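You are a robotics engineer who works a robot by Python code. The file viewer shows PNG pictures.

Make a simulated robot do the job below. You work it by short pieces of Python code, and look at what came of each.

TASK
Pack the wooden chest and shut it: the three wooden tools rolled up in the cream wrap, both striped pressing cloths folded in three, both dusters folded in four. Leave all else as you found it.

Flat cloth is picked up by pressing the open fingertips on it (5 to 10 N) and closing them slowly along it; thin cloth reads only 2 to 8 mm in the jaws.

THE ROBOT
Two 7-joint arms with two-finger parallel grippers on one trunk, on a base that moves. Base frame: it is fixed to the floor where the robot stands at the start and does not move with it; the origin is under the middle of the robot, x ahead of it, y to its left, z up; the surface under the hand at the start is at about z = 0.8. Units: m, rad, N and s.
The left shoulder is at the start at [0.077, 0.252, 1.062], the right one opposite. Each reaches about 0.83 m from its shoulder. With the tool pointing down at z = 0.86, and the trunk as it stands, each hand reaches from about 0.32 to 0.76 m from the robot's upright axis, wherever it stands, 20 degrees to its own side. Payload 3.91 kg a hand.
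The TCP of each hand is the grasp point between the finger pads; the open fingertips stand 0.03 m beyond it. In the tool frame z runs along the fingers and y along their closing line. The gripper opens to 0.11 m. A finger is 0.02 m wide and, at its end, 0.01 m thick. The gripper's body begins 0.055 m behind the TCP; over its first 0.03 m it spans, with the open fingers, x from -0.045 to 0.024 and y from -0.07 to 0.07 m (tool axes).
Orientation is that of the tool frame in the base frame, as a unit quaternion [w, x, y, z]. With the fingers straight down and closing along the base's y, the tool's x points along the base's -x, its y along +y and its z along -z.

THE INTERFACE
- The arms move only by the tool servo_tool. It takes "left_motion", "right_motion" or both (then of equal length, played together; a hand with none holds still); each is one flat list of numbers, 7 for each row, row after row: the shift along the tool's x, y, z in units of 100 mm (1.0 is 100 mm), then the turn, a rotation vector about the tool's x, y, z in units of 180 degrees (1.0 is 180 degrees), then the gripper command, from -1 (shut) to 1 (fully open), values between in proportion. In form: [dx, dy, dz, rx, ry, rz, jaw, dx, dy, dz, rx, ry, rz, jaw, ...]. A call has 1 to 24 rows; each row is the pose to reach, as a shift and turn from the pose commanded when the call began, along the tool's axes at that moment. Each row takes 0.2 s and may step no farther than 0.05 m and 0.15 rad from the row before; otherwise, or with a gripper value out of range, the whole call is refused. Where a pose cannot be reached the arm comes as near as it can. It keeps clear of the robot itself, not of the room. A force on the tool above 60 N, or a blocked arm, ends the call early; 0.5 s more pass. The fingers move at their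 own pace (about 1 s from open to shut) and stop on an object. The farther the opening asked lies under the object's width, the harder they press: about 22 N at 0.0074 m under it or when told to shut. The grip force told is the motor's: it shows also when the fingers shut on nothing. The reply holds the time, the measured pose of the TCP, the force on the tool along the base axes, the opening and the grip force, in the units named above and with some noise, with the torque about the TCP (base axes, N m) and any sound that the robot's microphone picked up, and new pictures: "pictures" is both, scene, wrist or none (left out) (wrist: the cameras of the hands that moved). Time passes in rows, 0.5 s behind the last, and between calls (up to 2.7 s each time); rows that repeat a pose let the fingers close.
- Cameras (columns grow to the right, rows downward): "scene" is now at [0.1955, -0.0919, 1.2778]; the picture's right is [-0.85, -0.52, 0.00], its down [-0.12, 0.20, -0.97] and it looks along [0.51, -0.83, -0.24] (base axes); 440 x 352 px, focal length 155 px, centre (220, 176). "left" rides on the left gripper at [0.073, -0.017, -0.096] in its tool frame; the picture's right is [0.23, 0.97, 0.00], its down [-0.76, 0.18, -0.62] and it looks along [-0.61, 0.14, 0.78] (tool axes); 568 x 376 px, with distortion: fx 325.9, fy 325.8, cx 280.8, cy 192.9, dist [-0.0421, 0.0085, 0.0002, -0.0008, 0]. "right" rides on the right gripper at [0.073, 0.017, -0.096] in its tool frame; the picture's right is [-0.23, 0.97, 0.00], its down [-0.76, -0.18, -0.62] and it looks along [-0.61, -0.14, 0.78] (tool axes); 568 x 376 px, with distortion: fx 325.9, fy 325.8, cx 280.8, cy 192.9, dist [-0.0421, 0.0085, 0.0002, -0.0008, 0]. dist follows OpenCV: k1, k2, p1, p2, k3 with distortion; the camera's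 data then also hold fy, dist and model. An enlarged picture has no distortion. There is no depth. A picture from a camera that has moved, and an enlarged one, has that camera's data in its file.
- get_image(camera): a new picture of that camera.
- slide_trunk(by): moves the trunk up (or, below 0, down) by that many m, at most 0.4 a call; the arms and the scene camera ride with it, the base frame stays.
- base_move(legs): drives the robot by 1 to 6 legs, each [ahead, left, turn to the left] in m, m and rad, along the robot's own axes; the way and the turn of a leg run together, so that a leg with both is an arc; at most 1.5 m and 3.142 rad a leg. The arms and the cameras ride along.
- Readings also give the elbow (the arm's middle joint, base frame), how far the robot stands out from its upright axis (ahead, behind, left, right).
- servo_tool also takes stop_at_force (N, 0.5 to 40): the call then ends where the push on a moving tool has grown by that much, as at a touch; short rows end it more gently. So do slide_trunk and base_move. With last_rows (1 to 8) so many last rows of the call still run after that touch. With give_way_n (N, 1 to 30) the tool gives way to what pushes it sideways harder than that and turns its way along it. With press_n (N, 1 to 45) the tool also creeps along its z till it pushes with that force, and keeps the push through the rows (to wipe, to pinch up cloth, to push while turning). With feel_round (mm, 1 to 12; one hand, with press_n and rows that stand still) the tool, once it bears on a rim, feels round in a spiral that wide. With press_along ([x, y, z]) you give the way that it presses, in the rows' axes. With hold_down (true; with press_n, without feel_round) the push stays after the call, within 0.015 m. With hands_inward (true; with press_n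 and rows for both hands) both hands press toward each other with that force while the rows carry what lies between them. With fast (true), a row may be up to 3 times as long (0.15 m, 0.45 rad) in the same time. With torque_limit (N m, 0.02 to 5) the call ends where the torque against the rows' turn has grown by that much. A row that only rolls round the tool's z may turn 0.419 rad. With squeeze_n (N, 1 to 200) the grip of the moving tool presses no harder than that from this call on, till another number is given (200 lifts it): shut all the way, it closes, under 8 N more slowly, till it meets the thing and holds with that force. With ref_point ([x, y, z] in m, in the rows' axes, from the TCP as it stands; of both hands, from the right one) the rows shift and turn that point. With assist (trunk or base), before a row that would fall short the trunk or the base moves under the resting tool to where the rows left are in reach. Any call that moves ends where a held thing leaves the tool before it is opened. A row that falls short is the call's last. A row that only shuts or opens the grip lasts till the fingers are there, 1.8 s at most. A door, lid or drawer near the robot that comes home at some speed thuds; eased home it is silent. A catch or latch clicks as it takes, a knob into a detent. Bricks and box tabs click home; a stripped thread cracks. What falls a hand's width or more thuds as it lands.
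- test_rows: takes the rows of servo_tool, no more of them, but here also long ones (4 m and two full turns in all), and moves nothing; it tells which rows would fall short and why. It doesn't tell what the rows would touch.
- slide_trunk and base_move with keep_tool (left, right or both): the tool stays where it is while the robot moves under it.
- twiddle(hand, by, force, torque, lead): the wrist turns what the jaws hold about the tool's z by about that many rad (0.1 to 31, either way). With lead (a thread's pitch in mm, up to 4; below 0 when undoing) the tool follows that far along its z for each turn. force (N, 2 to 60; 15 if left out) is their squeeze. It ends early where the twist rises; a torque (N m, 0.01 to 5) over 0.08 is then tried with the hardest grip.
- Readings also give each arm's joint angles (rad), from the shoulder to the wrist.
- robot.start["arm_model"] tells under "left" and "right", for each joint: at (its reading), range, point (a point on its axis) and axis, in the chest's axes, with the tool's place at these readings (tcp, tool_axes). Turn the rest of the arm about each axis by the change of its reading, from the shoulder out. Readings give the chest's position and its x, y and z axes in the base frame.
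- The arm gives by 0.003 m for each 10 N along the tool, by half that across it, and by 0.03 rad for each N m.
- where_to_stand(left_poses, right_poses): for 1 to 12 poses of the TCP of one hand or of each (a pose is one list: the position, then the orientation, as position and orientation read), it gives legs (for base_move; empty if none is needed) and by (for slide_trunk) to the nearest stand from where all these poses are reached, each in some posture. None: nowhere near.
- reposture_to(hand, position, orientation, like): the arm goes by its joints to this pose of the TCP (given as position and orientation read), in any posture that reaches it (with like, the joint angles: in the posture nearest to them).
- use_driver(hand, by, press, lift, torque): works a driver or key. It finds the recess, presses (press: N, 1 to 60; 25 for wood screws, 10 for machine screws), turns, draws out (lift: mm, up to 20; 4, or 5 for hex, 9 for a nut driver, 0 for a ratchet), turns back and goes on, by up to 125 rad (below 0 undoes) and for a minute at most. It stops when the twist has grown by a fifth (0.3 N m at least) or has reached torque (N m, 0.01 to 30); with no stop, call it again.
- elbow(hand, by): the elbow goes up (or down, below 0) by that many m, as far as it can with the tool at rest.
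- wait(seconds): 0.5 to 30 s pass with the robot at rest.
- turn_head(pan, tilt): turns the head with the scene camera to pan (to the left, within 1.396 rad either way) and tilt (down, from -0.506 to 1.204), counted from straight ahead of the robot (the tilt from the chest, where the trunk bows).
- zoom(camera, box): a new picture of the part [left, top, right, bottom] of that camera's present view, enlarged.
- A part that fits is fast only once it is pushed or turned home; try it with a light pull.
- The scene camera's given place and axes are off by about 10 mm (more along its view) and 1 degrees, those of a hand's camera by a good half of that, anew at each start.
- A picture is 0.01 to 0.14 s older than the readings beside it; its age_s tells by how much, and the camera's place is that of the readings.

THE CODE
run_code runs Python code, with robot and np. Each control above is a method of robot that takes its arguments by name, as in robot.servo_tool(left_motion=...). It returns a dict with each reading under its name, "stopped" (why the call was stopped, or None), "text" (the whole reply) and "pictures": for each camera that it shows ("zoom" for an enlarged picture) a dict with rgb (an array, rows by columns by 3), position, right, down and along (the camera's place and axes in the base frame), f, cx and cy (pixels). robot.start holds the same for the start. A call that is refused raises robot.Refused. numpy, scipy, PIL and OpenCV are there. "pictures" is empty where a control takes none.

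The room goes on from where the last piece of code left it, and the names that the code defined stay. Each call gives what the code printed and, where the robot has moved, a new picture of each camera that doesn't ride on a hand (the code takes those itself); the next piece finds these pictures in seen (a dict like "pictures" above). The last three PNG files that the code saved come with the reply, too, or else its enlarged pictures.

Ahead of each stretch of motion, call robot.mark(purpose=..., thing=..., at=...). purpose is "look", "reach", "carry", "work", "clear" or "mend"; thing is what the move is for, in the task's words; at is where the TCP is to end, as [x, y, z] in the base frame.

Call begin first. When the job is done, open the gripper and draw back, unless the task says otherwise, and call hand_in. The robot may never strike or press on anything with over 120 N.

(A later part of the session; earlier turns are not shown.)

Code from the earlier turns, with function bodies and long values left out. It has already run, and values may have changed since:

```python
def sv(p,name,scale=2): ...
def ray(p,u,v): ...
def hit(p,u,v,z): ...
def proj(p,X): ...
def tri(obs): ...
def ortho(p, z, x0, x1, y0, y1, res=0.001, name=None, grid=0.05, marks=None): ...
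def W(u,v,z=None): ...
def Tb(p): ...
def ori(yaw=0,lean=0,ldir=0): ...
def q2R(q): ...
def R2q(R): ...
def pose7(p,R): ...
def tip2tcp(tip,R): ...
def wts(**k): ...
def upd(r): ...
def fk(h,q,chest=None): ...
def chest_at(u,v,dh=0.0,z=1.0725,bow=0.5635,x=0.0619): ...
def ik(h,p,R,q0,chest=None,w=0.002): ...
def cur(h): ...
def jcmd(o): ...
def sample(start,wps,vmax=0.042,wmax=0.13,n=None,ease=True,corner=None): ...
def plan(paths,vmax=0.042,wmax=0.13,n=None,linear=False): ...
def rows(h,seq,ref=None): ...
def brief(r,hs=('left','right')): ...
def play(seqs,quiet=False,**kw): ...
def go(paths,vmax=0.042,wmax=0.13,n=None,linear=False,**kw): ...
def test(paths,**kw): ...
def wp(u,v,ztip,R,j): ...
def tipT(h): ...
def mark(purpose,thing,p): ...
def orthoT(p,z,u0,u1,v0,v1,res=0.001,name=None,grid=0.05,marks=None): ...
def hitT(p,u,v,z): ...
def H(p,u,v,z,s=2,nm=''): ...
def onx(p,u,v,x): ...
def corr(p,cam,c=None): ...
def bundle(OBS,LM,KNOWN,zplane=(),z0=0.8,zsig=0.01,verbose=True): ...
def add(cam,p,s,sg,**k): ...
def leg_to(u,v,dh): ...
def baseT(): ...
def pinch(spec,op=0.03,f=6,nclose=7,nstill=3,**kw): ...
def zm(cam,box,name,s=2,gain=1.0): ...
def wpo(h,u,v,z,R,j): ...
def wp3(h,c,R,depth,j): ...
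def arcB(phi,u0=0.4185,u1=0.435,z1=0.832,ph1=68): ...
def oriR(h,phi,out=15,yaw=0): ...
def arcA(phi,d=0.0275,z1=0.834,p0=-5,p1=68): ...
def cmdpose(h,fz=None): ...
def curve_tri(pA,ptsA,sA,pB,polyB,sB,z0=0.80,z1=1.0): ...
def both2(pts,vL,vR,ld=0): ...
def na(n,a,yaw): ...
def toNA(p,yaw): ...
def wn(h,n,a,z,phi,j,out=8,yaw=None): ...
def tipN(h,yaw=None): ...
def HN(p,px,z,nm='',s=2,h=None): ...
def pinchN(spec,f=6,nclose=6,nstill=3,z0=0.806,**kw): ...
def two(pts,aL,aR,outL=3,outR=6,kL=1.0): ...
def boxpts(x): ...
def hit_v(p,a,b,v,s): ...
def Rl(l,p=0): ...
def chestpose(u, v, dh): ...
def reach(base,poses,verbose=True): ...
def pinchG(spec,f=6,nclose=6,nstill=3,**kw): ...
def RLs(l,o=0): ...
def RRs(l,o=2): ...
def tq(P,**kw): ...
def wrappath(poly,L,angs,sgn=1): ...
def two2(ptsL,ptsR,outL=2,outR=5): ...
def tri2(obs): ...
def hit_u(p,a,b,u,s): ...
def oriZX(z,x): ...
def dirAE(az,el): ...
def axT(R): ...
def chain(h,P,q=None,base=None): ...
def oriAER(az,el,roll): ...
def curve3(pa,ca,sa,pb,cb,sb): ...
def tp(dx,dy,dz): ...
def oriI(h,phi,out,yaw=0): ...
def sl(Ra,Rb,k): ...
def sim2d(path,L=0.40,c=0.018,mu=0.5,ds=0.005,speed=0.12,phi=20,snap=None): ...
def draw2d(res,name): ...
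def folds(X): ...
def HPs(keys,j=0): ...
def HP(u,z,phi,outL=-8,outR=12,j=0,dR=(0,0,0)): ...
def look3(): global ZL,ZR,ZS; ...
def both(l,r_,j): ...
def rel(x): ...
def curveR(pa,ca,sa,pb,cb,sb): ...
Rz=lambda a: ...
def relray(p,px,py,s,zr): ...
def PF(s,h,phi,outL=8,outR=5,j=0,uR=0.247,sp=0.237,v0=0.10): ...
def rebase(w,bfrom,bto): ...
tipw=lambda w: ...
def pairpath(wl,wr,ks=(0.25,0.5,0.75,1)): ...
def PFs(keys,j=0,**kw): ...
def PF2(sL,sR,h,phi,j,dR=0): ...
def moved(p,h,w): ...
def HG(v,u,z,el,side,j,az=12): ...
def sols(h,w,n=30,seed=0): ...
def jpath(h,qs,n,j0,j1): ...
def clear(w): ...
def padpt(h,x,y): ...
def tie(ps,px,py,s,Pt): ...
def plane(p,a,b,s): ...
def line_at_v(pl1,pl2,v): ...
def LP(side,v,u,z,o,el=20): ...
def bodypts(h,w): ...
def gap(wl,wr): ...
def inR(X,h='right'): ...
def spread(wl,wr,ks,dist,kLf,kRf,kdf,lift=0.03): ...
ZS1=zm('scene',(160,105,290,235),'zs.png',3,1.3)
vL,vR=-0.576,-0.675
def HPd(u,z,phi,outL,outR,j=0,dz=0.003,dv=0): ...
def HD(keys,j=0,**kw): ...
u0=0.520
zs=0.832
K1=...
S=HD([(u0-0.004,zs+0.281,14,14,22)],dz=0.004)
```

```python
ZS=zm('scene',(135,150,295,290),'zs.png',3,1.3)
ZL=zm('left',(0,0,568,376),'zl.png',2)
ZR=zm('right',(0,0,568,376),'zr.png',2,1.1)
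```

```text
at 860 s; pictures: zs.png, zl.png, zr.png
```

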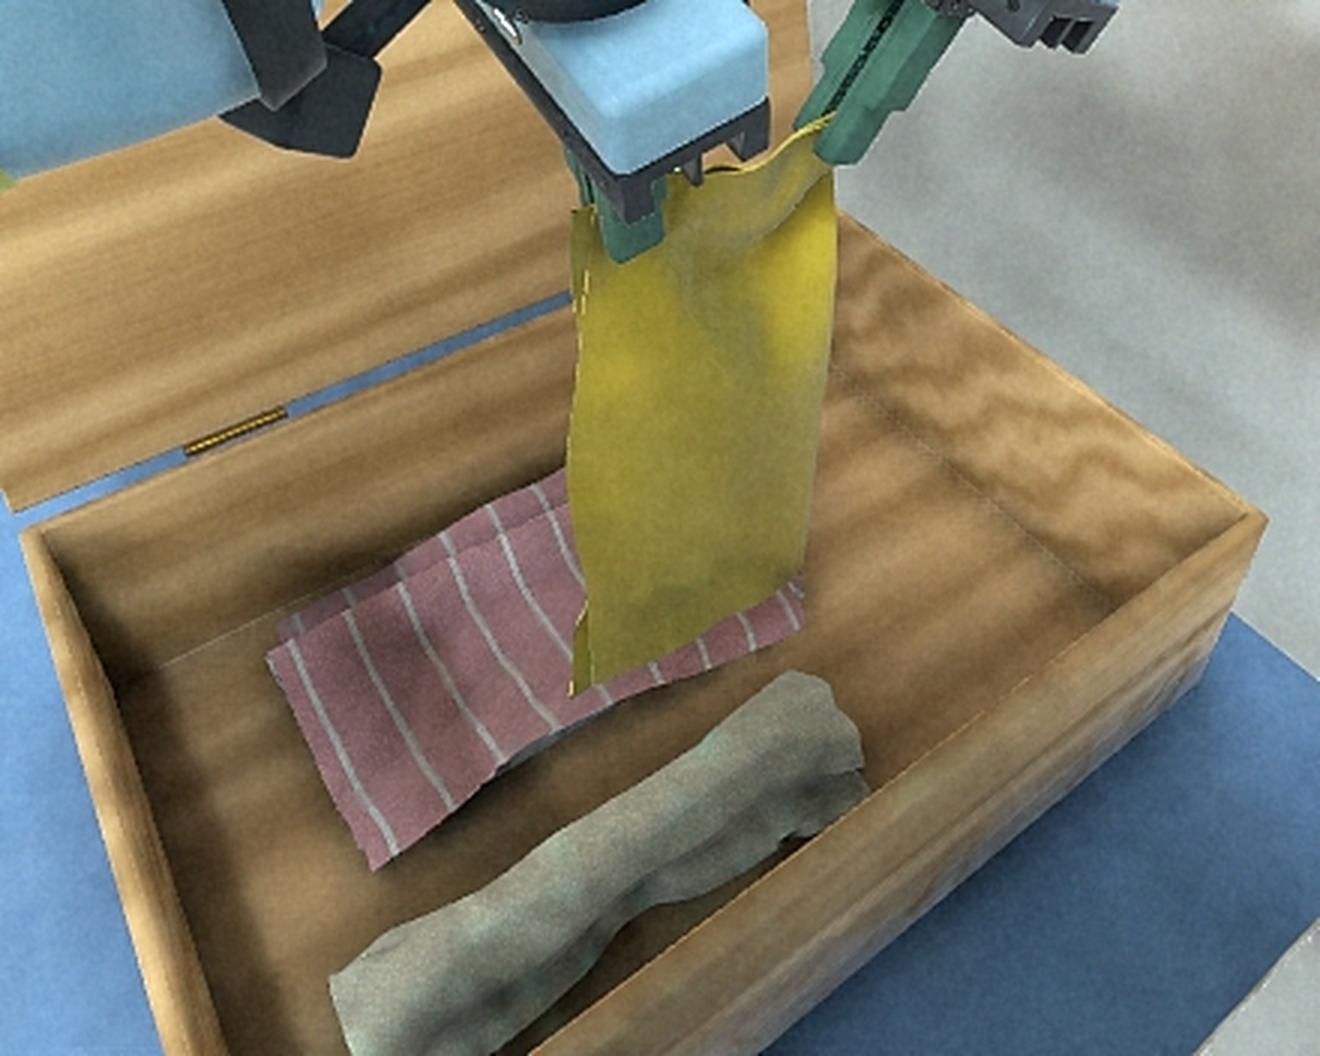

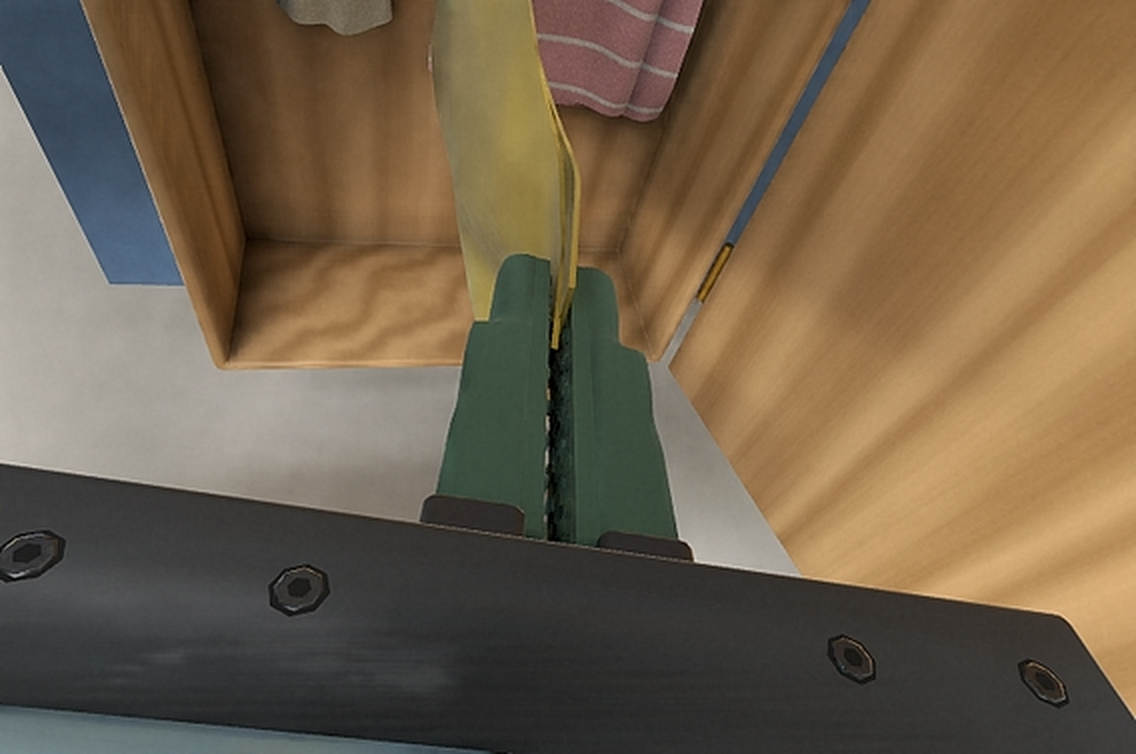

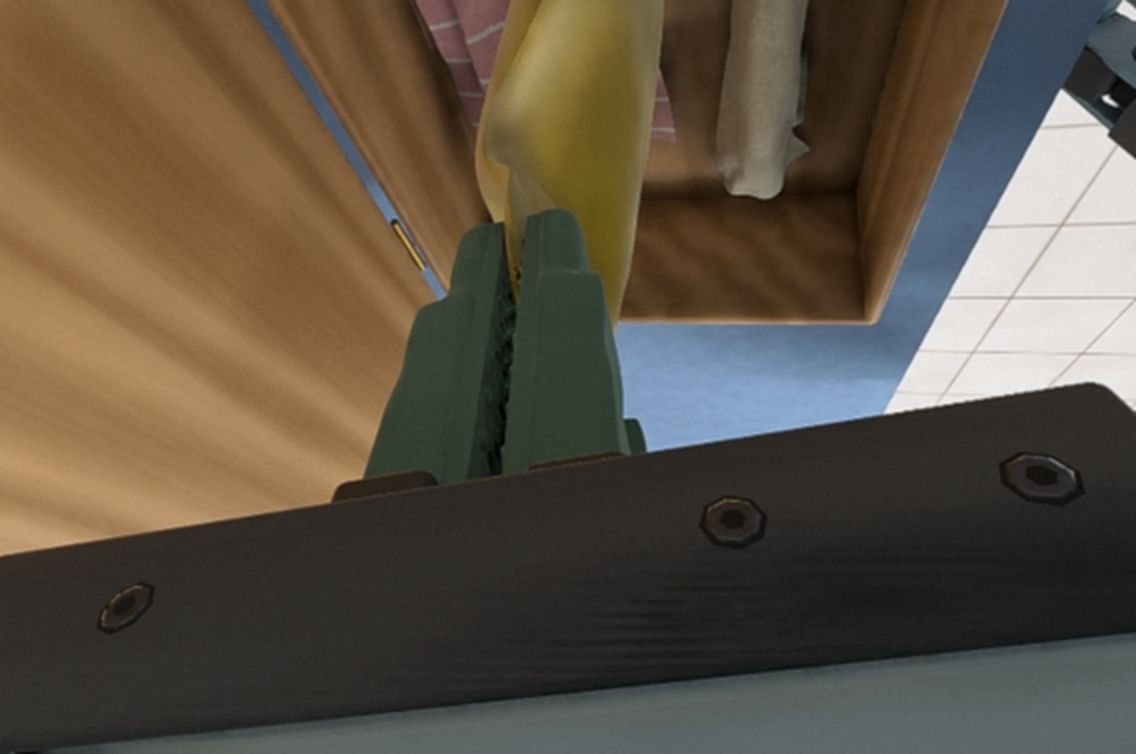

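```python
H(ZS,572,695,0.850,3,'hemL');H(ZS,680,648,0.852,3,'hemM'); H(ZS,800,572,0.853,3,'hemR')
for a,b,z in[(560,730,.834),(665,680,.828),(803,628,.822)]: H(ZS,a,b,z,3,'pile near')
print(hit_u(ZS,572,210,0.508,3),hit_u(ZS,835,260,0.52,3))
```

```text
hemL [ 0.5236 -0.5474  0.85  ]
hemM [ 0.5152 -0.6027  0.852 ]
hemR [ 0.5175 -0.6786  0.853 ]
pile near [ 0.5202 -0.5383  0.834 ]
pile near [ 0.518  -0.5958  0.828 ]
pile near [ 0.5065 -0.6745  0.822 ]
[ 0.508  -0.5534  1.1358] [ 0.52   -0.6828  1.0533]
at 860 s; pictures: none, as the robot has not moved
```

```python
uh=0.529
K1=[(uh-0.006,zs+0.264,14,14,22),(uh+0.03,zs+0.236,16,14,22),(uh+0.075,zs+0.195,19,14,22),(uh+0.125,zs+0.155,23,14,21)]
S=HD(K1,dz=0.003)
mark('work','yellow duster',S['right'][-1][0])
r=go(S,vmax=0.014)
ZS=zm('scene',(135,150,295,290),'zs.png',3,1.3)
ZL=zm('left',(0,0,568,376),'zl.png',2)
ZR=zm('right',(0,0,568,376),'zr.png',2,1.1)
```

```text
t=863.3 
 left T[ 0.6432 -0.5694  1.0141] z^[ 0.38 -0.25 -0.89] open 0.0029 grip 21.0 F[-1.  3.  2.] q[ 1.96 -0.19 -1.54  0.85  1.26 -1.21 -0.38] elbowT[ 0.43 -0.25  1.18]
 right T[ 0.6448 -0.6867  1.019 ] z^[ 0.36  0.36 -0.86] open 0.0029 grip 21.6 F[-0.7 -0.8 -0.5] q[ 1.74  0.7  -1.18  1.29  1.55 -1.27 -1.29] elbowT[ 0.28 -0.84  1.13]
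  > left joints allow a turn about the tool's z of: [2.618, -3.491]
  > right joints allow a turn about the tool's z of: [4.189, -1.571]
 rows 14 err 0.0010
at 864 s; pictures: scene, zs.png, zl.png, zr.png
```

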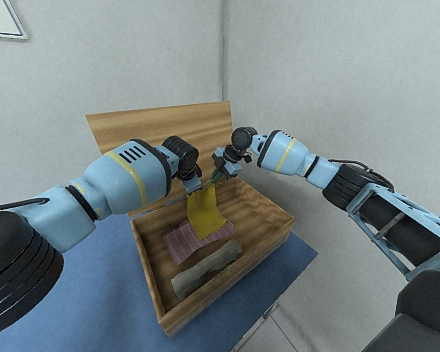

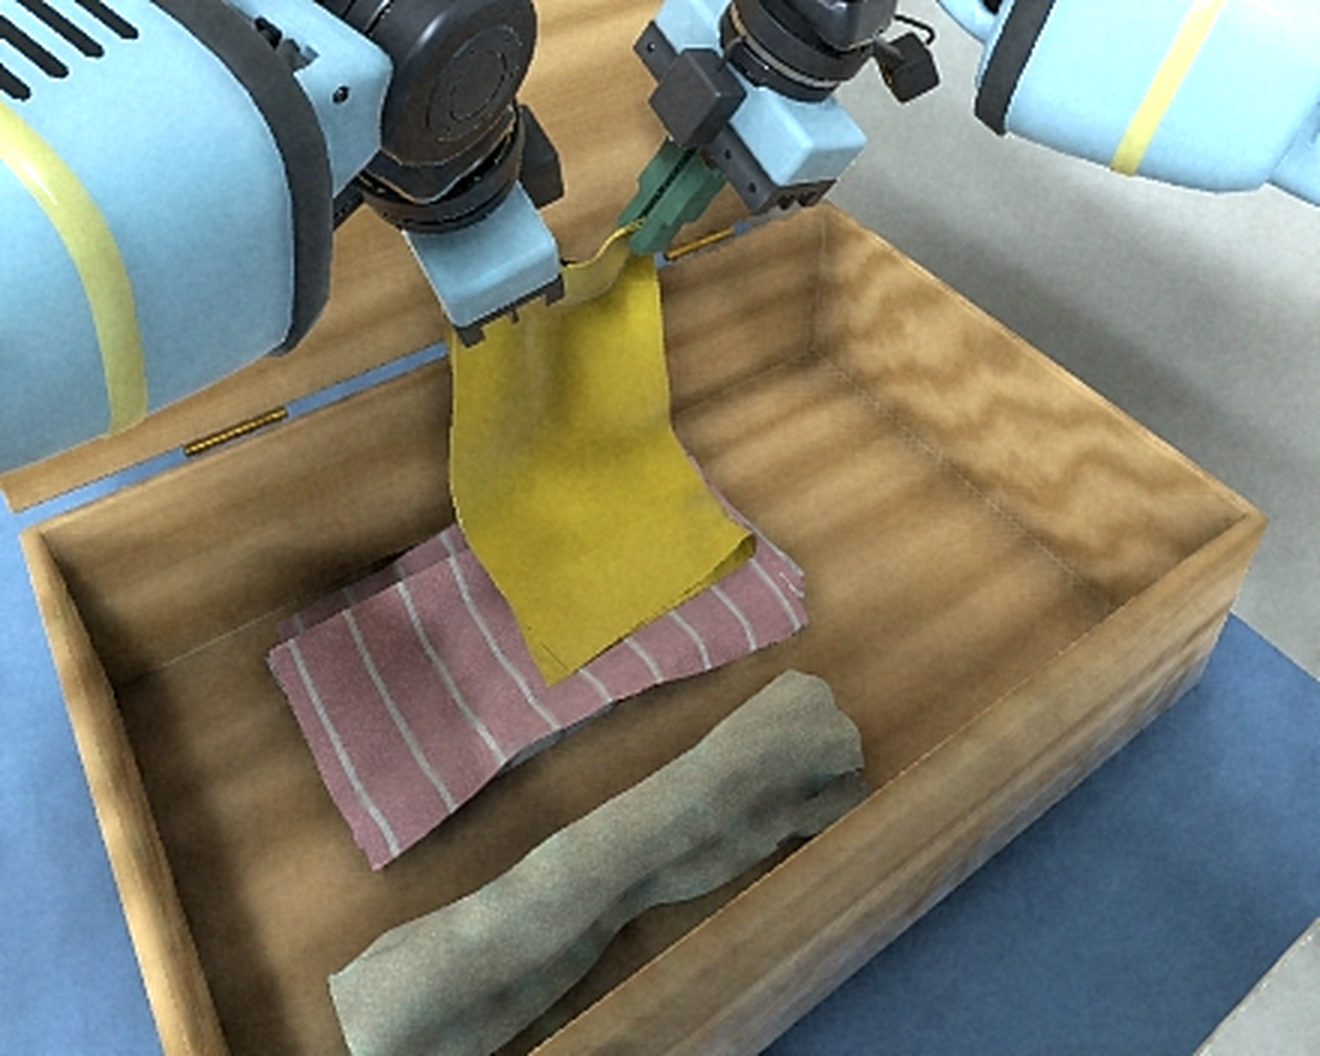

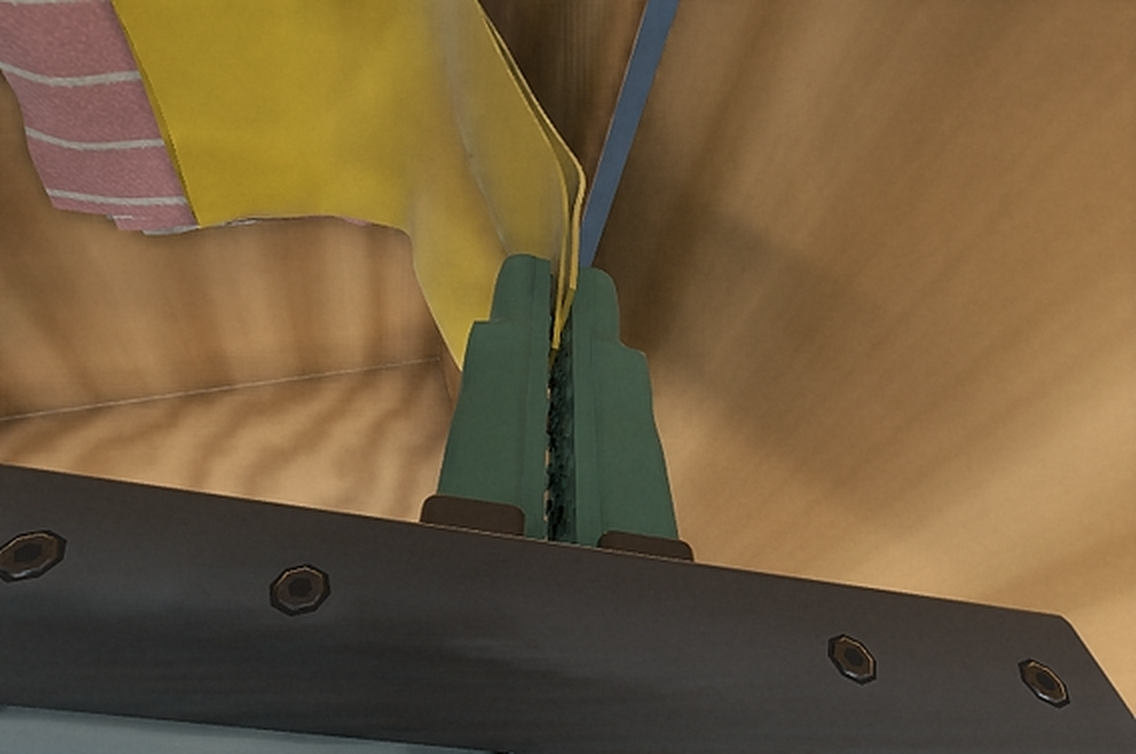

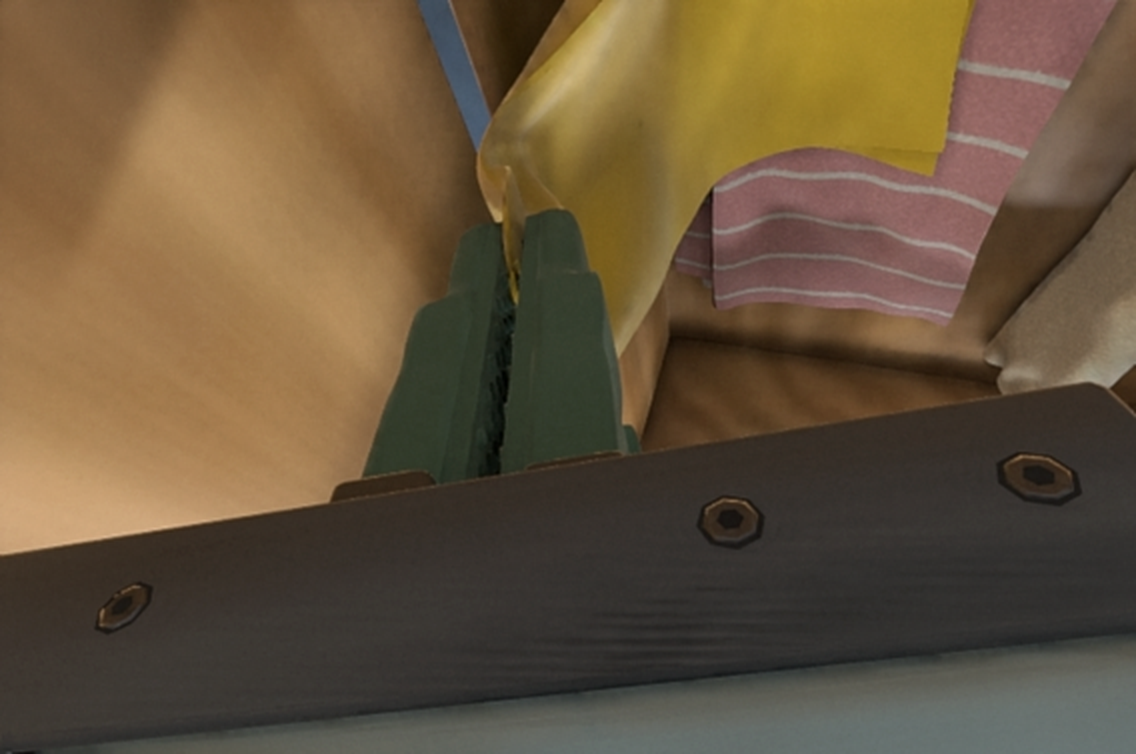

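```python
H(ZS,548,686,0.836,3,'hemL');H(ZS,650,622,0.832,3,'hemM'); H(ZS,752,555,0.832,3,'hemR')
H(ZR,935,175,0.836,2,'hemL');H(ZR,970,20,0.834,2,'hem');H(ZL,200,228,0.84,2,'hemR');H(ZL,115,0,0.833,2,'hem')
print(tri2([(ZS,548,686,3),(ZR,935,175,2)]),tri2([(ZS,752,538,3),(ZL,200,228,2)]))
H(ZR,668,338,0.81,2,'floor FL');H(ZL,440,357,0.81,2,'floor FR');H(ZS,815,352,0.81,3,'floor FR');H(ZS,120,685,0.81,3,'floor FL')
```

```text
hemL [ 0.5426 -0.5439  0.836 ]
hemM [ 0.548  -0.6059  0.832 ]
hemR [ 0.553 -0.675  0.832]
hemL [ 0.5575 -0.5632  0.836 ]
hem [ 0.5646 -0.6282  0.834 ]
hemR [ 0.5687 -0.6763  0.84  ]
hem [ 0.5627 -0.5902  0.833 ]
(array([ 0.5536, -0.5481,  0.8187]), [0.0007, 0.0007]) (array([ 0.5665, -0.6859,  0.8268]), [0.0013, 0.0013])
floor FL [ 0.6889 -0.3652  0.81  ]
floor FR [ 0.6881 -0.8253  0.81  ]
floor FR [ 0.6808 -0.8243  0.81  ]
floor FL [ 0.6786 -0.3701  0.81  ]
at 864 s; pictures: none, as the robot has not moved
```

```python
zs=0.822; uh=0.529
K0=[(0.605,1.032,19,14,22),(0.555,1.078,16,14,22),(0.520,1.104,14,14,22)]
S=HD(K0,dz=0.003)
mark('mend','yellow duster',S['right'][-1][0])
r=go(S,vmax=0.02)
```

```text
t=865.8 
 left T[ 0.5127 -0.5689  1.1325] z^[ 0.24 -0.23 -0.94] open 0.0029 grip 21.0 F[-0.2  3.3  1.8] q[ 2.14 -0.12 -1.38  1.24  1.46 -1.54 -0.06] elbowT[ 0.43 -0.23  1.24]
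 right T[ 0.5146 -0.6862  1.1371] z^[ 0.23  0.38 -0.9 ] open 0.0029 grip 21.5 F[-0.3 -0.9 -0.7] q[ 1.9   0.94 -1.09  1.7   1.78 -1.58 -0.98] elbowT[ 0.22 -0.89  1.18]
  > left joints allow a turn about the tool's z of: [2.793, -3.142]
  > right joints allow a turn about the tool's z of: [4.014, -1.92]
 rows 9 err 0.0007
at 866 s; pictures: scene
```

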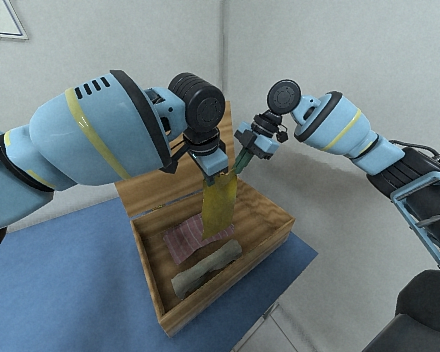

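```python
ZS=zm('scene',(135,150,295,290),'zs.png',3,1.3)
```

```text
at 868 s; pictures: zs.png
```

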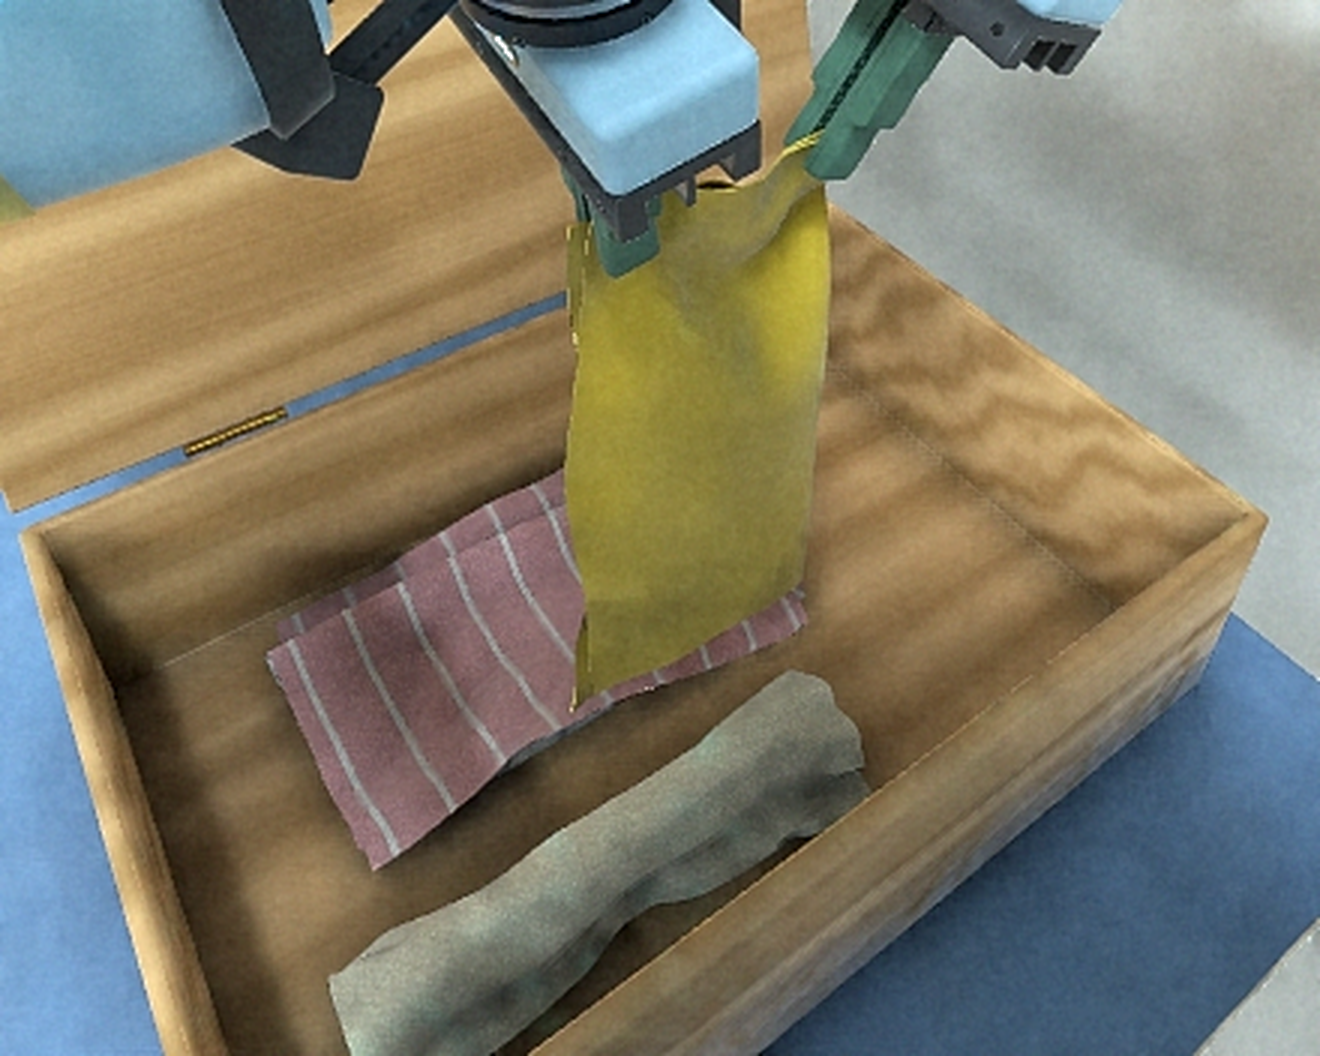

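```python
K1=[(0.523,1.083,14,14,22),(0.555,1.056,16,14,22),(0.60,1.014,19,14,22),(0.65,0.966,23,14,21)]
S=HD(K1,dz=0.003)
mark('work','yellow duster',S['right'][-1][0])
r=go(S,vmax=0.014)
ZS=zm('scene',(135,150,295,290),'zs.png',3,1.3)
ZL=zm('left',(0,0,568,376),'zl.png',2)
ZR=zm('right',(0,0,568,376),'zr.png',2,1.1)
```

```text
t=871.8 
 left T[ 0.6386 -0.5695  0.992 ] z^[ 0.38 -0.25 -0.89] open 0.0029 grip 21.1 F[-0.7  2.8  2.1] q[ 1.92 -0.18 -1.56  0.88  1.24 -1.19 -0.35] elbowT[ 0.43 -0.24  1.17]
 right T[ 0.6409 -0.6855  0.997 ] z^[ 0.36  0.36 -0.86] open 0.0029 grip 21.8 F[-0.6 -0.  -0.2] q[ 1.71  0.71 -1.18  1.31  1.54 -1.24 -1.29] elbowT[ 0.28 -0.84  1.12]
  > left joints allow a turn about the tool's z of: [2.618, -3.491]
  > right joints allow a turn about the tool's z of: [4.189, -1.571]
 rows 14 err 0.0011
at 872 s; pictures: scene, zs.png, zl.png, zr.png
```

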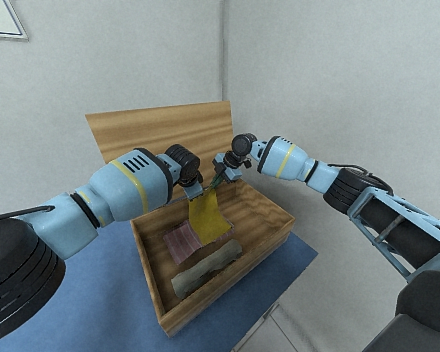

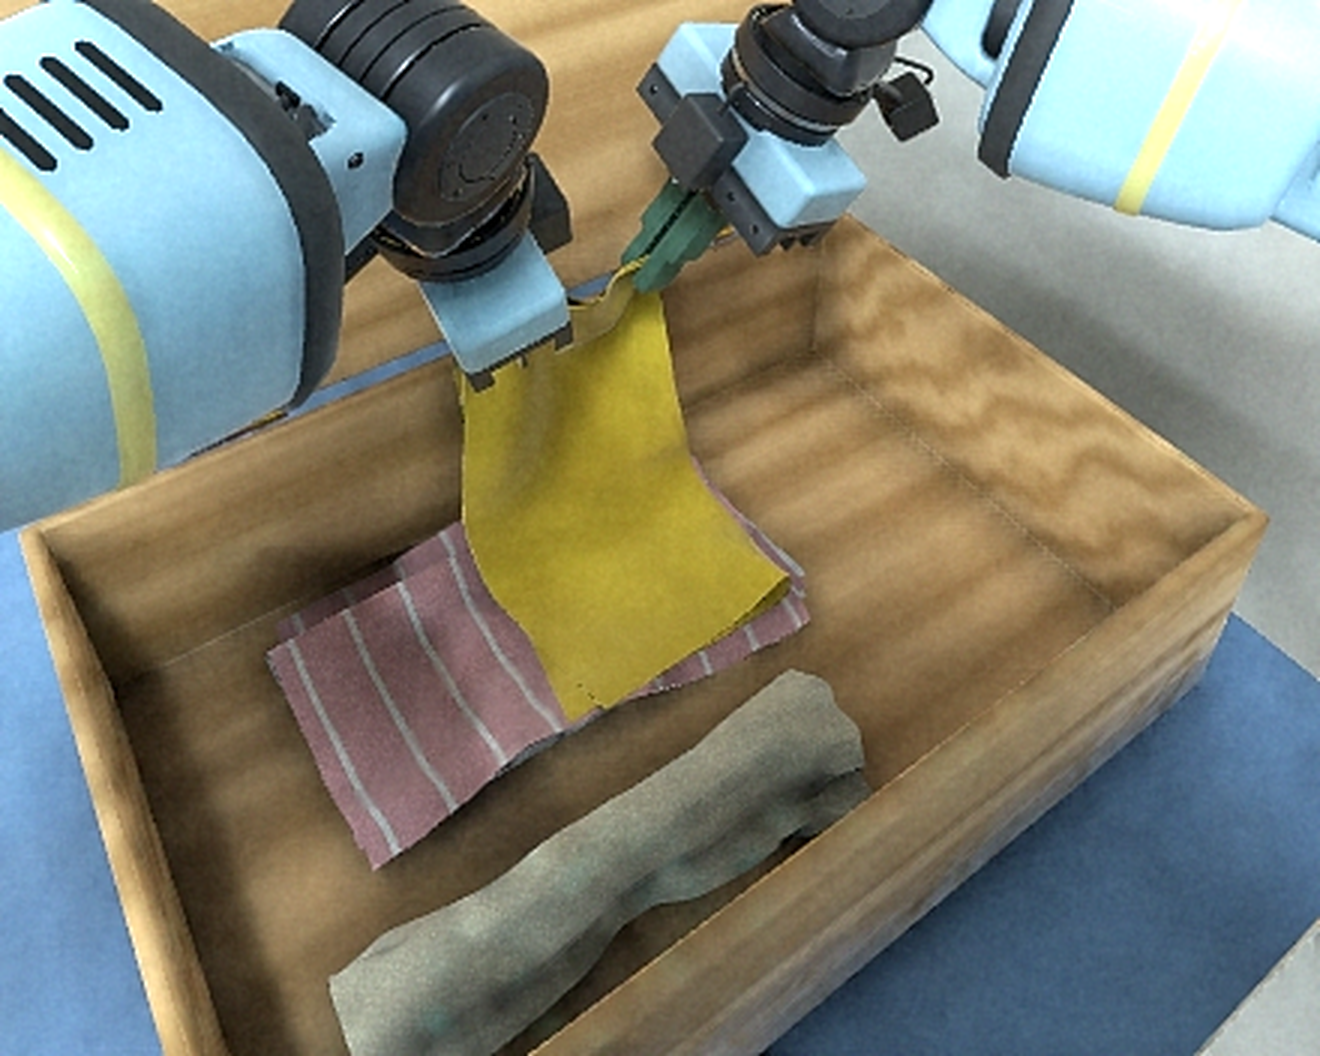

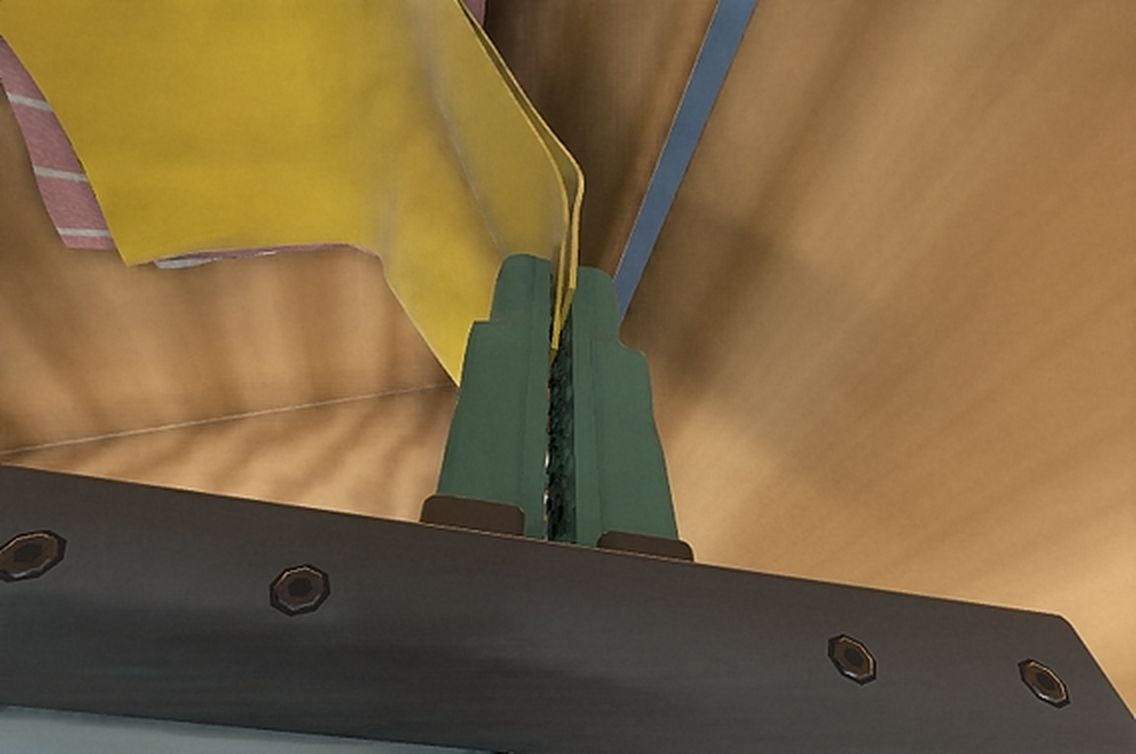

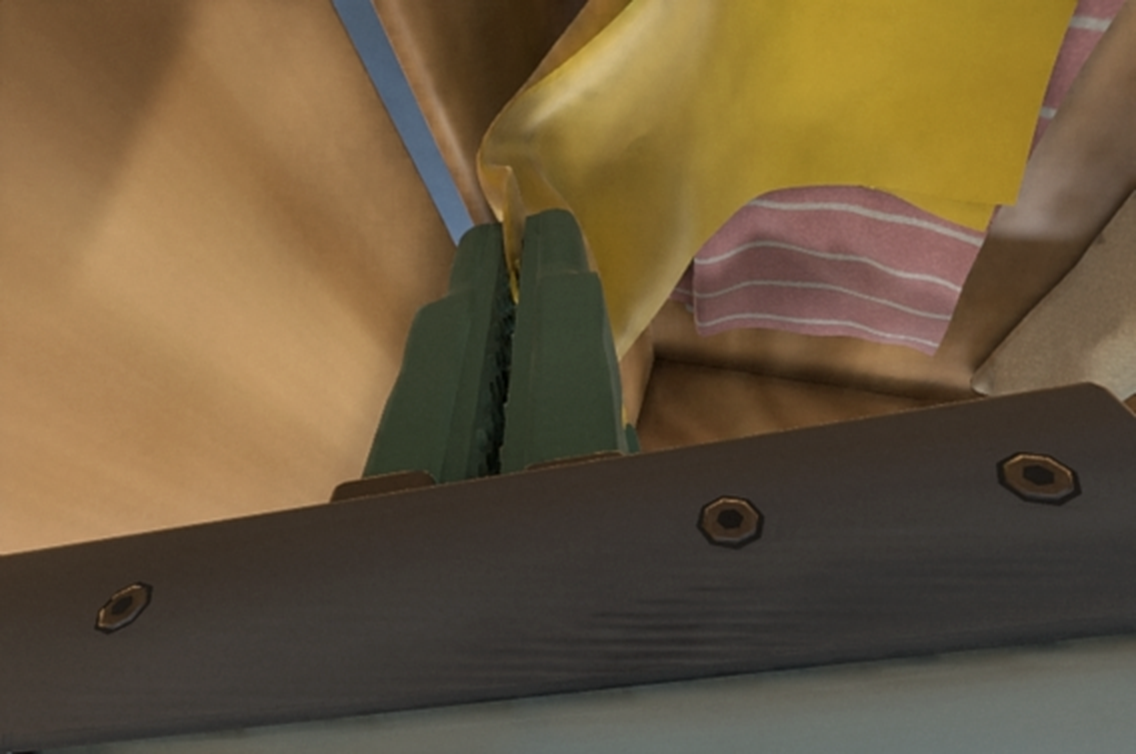

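```python
print(tri2([(ZS,568,720,3),(ZR,985,232,2)]),tri2([(ZS,603,709,3),(ZR,1016,205,2)]),tri2([(ZS,788,575,3),(ZL,128,265,2)]))
print(hit_u(ZR,640,0,0.66,2))
H(ZR,770,190,0.826,2,'left edge');H(ZR,870,186,0.824,2,'left edge'); H(ZL,240,250,0.826,2,'right edge');H(ZL,350,245,0.83,2,'right edge')
```

```text
(array([ 0.5273, -0.5453,  0.8268]), [0.0006, 0.0006]) (array([ 0.5223, -0.5621,  0.8276]), [0.0004, 0.0004]) (array([ 0.5349, -0.6859,  0.8264]), [0.0, 0.0])
[ 0.66   -0.6612  0.8537]
left edge [ 0.6166 -0.5593  0.826 ]
left edge [ 0.5764 -0.5634  0.824 ]
right edge [ 0.5771 -0.6819  0.826 ]
right edge [ 0.6219 -0.6792  0.83  ]
at 872 s; pictures: none, as the robot has not moved
```

```python
def HPd(u,z,phi,outL,outR,j=0,dz=0.003,dv=0,du=-0.003):
    return wpo('left',u,vL+dv,z,oriR('left',phi,outL),j), wpo('right',u+du,vR+dv,z+dz,oriR('right',phi,outR),j)
K2=[(0.655,0.953,25,14,21),(0.643,0.937,25,14,20),(0.602,0.898,27,13,18),(0.556,0.858,28,12,16)]
S=HD(K2,dz=0.002,du=0.001)
mark('work','yellow duster',S['right'][-1][0])
r=go(S,vmax=0.014)
ZS=zm('scene',(135,150,295,290),'zs.png',3,1.3)
ZL=zm('left',(0,0,568,376),'zl.png',2)
ZR=zm('right',(0,0,568,376),'zr.png',2,1.1)
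```

```text
t=874.9 
 left T[ 0.5427 -0.5698  0.8842] z^[ 0.46 -0.2  -0.86] open 0.0029 grip 21.1 F[-0.4  2.5  1.9] q[ 1.78 -0.14 -1.76  1.27  0.93 -1.19  0.12] elbowT[ 0.43 -0.23  1.12]
 right T[ 0.5488 -0.6835  0.8888] z^[ 0.45  0.27 -0.85] open 0.0029 grip 21.8 F[-0.4 -0.2 -0.6] q[ 1.45  0.96 -1.27  1.76  1.23 -0.95 -1.02] elbowT[ 0.2  -0.89  1.08]
  > left joints allow a turn about the tool's z of: [2.793, -3.316]
  > right joints allow a turn about the tool's z of: [5.061, -2.094]
 rows 12 err 0.0006
at 875 s; pictures: scene, zs.png, zl.png, zr.png
```

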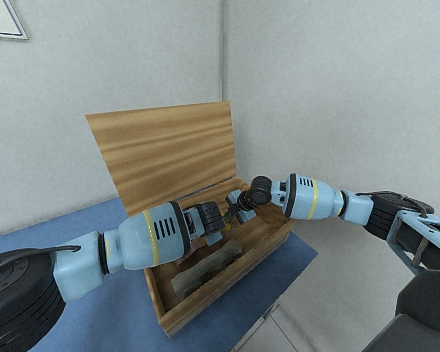

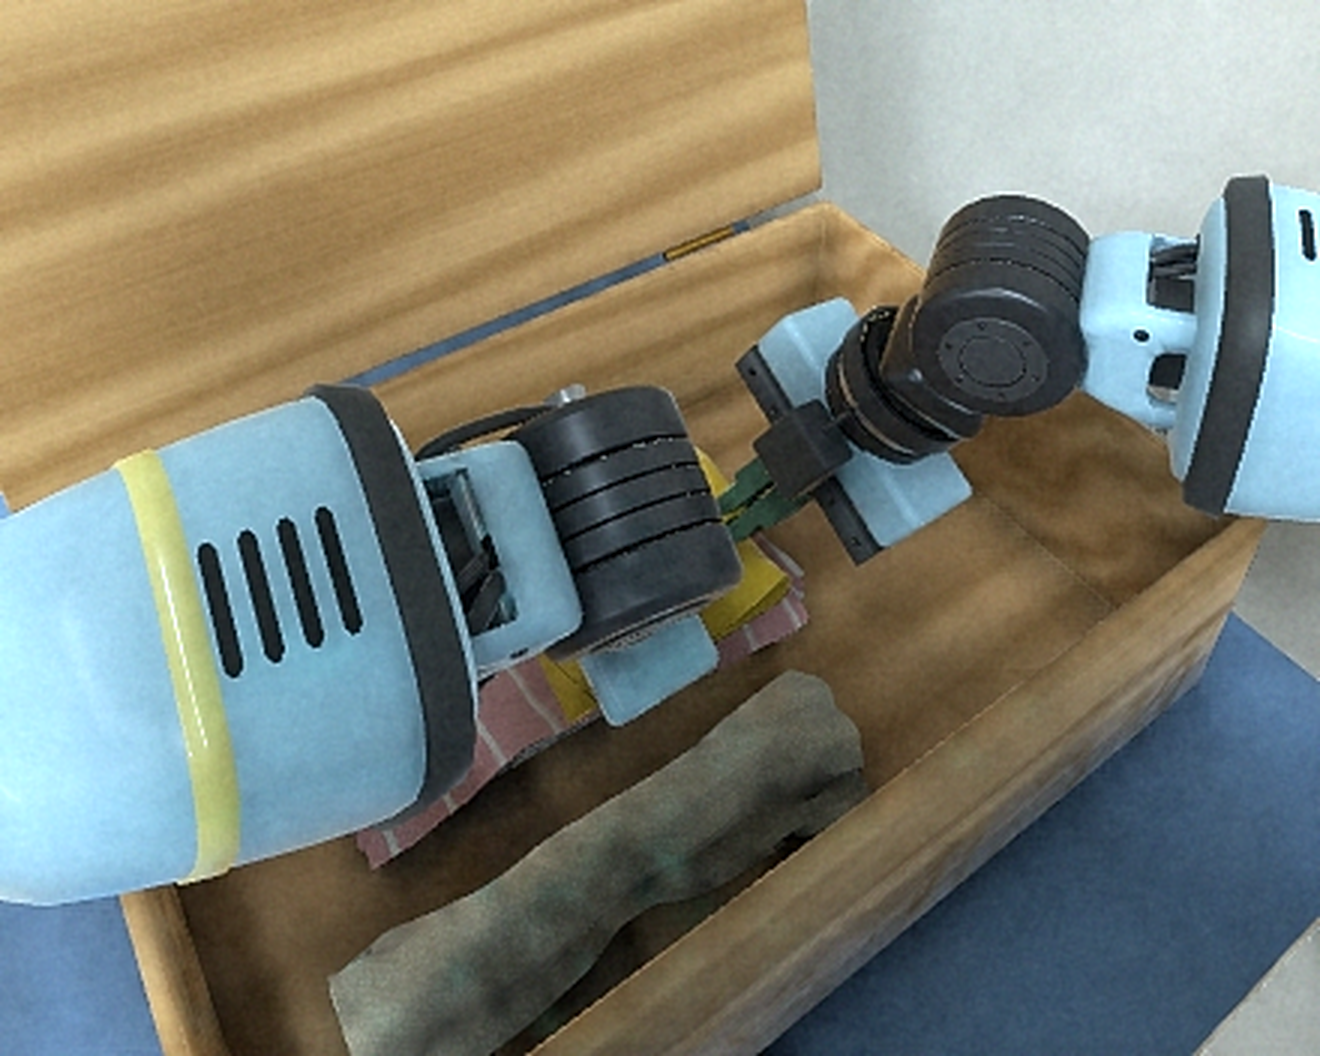

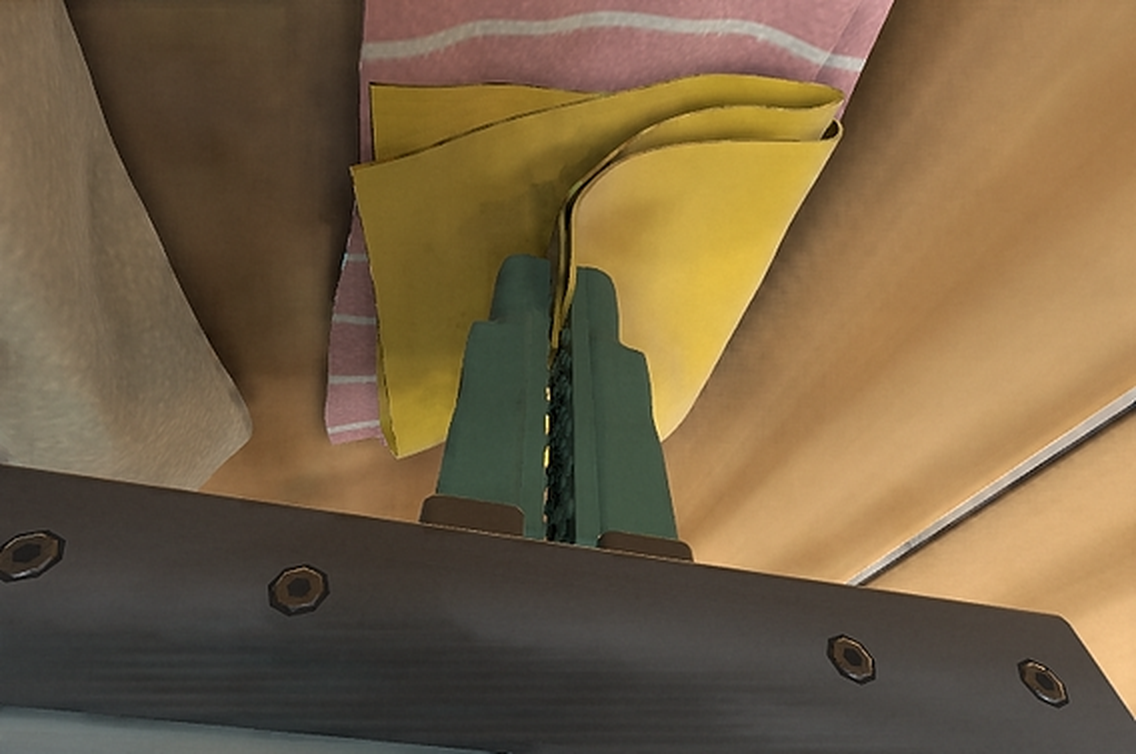

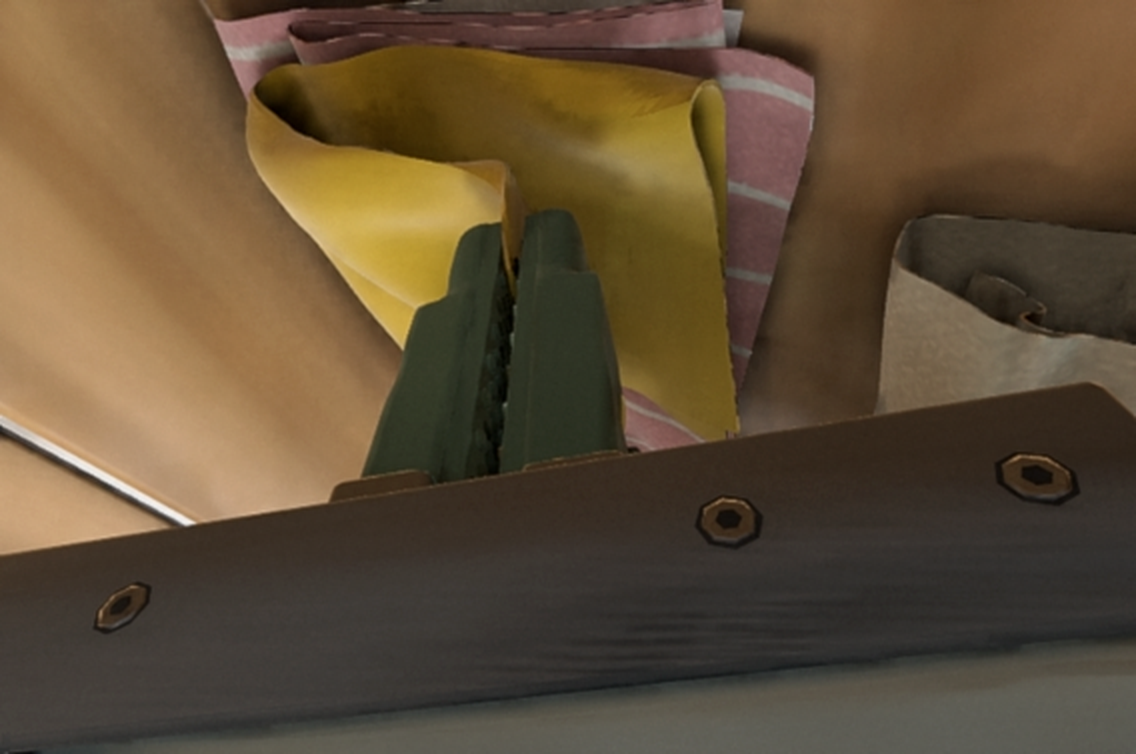

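```python
H(ZL,843,105,0.832,2,'foldL'); H(ZR,250,105,0.835,2,'foldR')
S=HD([(0.546,0.841,30,12,15)],dz=0.001,du=0.003)
r=go(S,vmax=0.01)
Q=[HPd(0.545,0.841,30,12,15,0.009,dz=0.001,du=0.003),HPd(0.536,0.85,31,12,15,0.014,dz=0.001,du=0.003),HPd(0.52,0.872,31,12,15,0.02,dz=0.001,du=0.003),HPd(0.505,0.905,28,12,15,0.02,dz=0.001,du=0.003)]
mark('clear','yellow duster',Q[-1][1][0])
r=go({'left':[q[0] for q in Q],'right':[q[1] for q in Q]},vmax=0.012)
ZS=zm('scene',(135,150,295,290),'zs.png',3,1.3)
ZL=zm('left',(0,0,568,376),'zl.png',2)
ZR=zm('right',(0,0,568,376),'zr.png',2,1.1)
```

```text
foldL [ 0.6527 -0.546   0.832 ]
foldR [ 0.6632 -0.6884  0.835 ]
t=876.0 
 left T[ 0.5307 -0.569   0.8669] z^[ 0.49 -0.21 -0.85] open 0.0029 grip 20.9 F[-0.5  2.4  2.1] q[ 1.76 -0.14 -1.8   1.31  0.85 -1.19  0.19] elbowT[ 0.43 -0.23  1.1 ]
 right T[ 0.5399 -0.6827  0.87  ] z^[ 0.49  0.26 -0.83] open 0.0029 grip 22.1 F[-0.6 -0.   0. ] q[ 1.39  0.98 -1.28  1.8   1.13 -0.88 -0.97] elbowT[ 0.19 -0.89  1.07]
  > left joints allow a turn about the tool's z of: [2.094, -3.316]
  > right joints allow a turn about the tool's z of: [5.061, -2.094]
 rows 3 err 0.0011
t=878.0 
 left T[ 0.4914 -0.5702  0.9311] z^[ 0.46 -0.2  -0.86] open 0.0198 grip 0.2 F[-0.7  2.8  2.1] q[ 1.86 -0.13 -1.71  1.48  0.95 -1.35  0.25] elbowT[ 0.44 -0.23  1.14]
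 right T[ 0.4997 -0.6825  0.9348] z^[ 0.45  0.25 -0.86] open 0.0198 grip 0.1 F[-0.2 -0.1  0.1] q[ 1.49  1.1  -1.25  2.01  1.22 -1.03 -0.88] elbowT[ 0.16 -0.91  1.11]
  > left joints allow a turn about the tool's z of: [2.618, -3.316]
  > right joints allow a turn about the tool's z of: [4.014, -2.094]
 rows 7 err 0.0005
at 878 s; pictures: scene, zs.png, zl.png, zr.png
```

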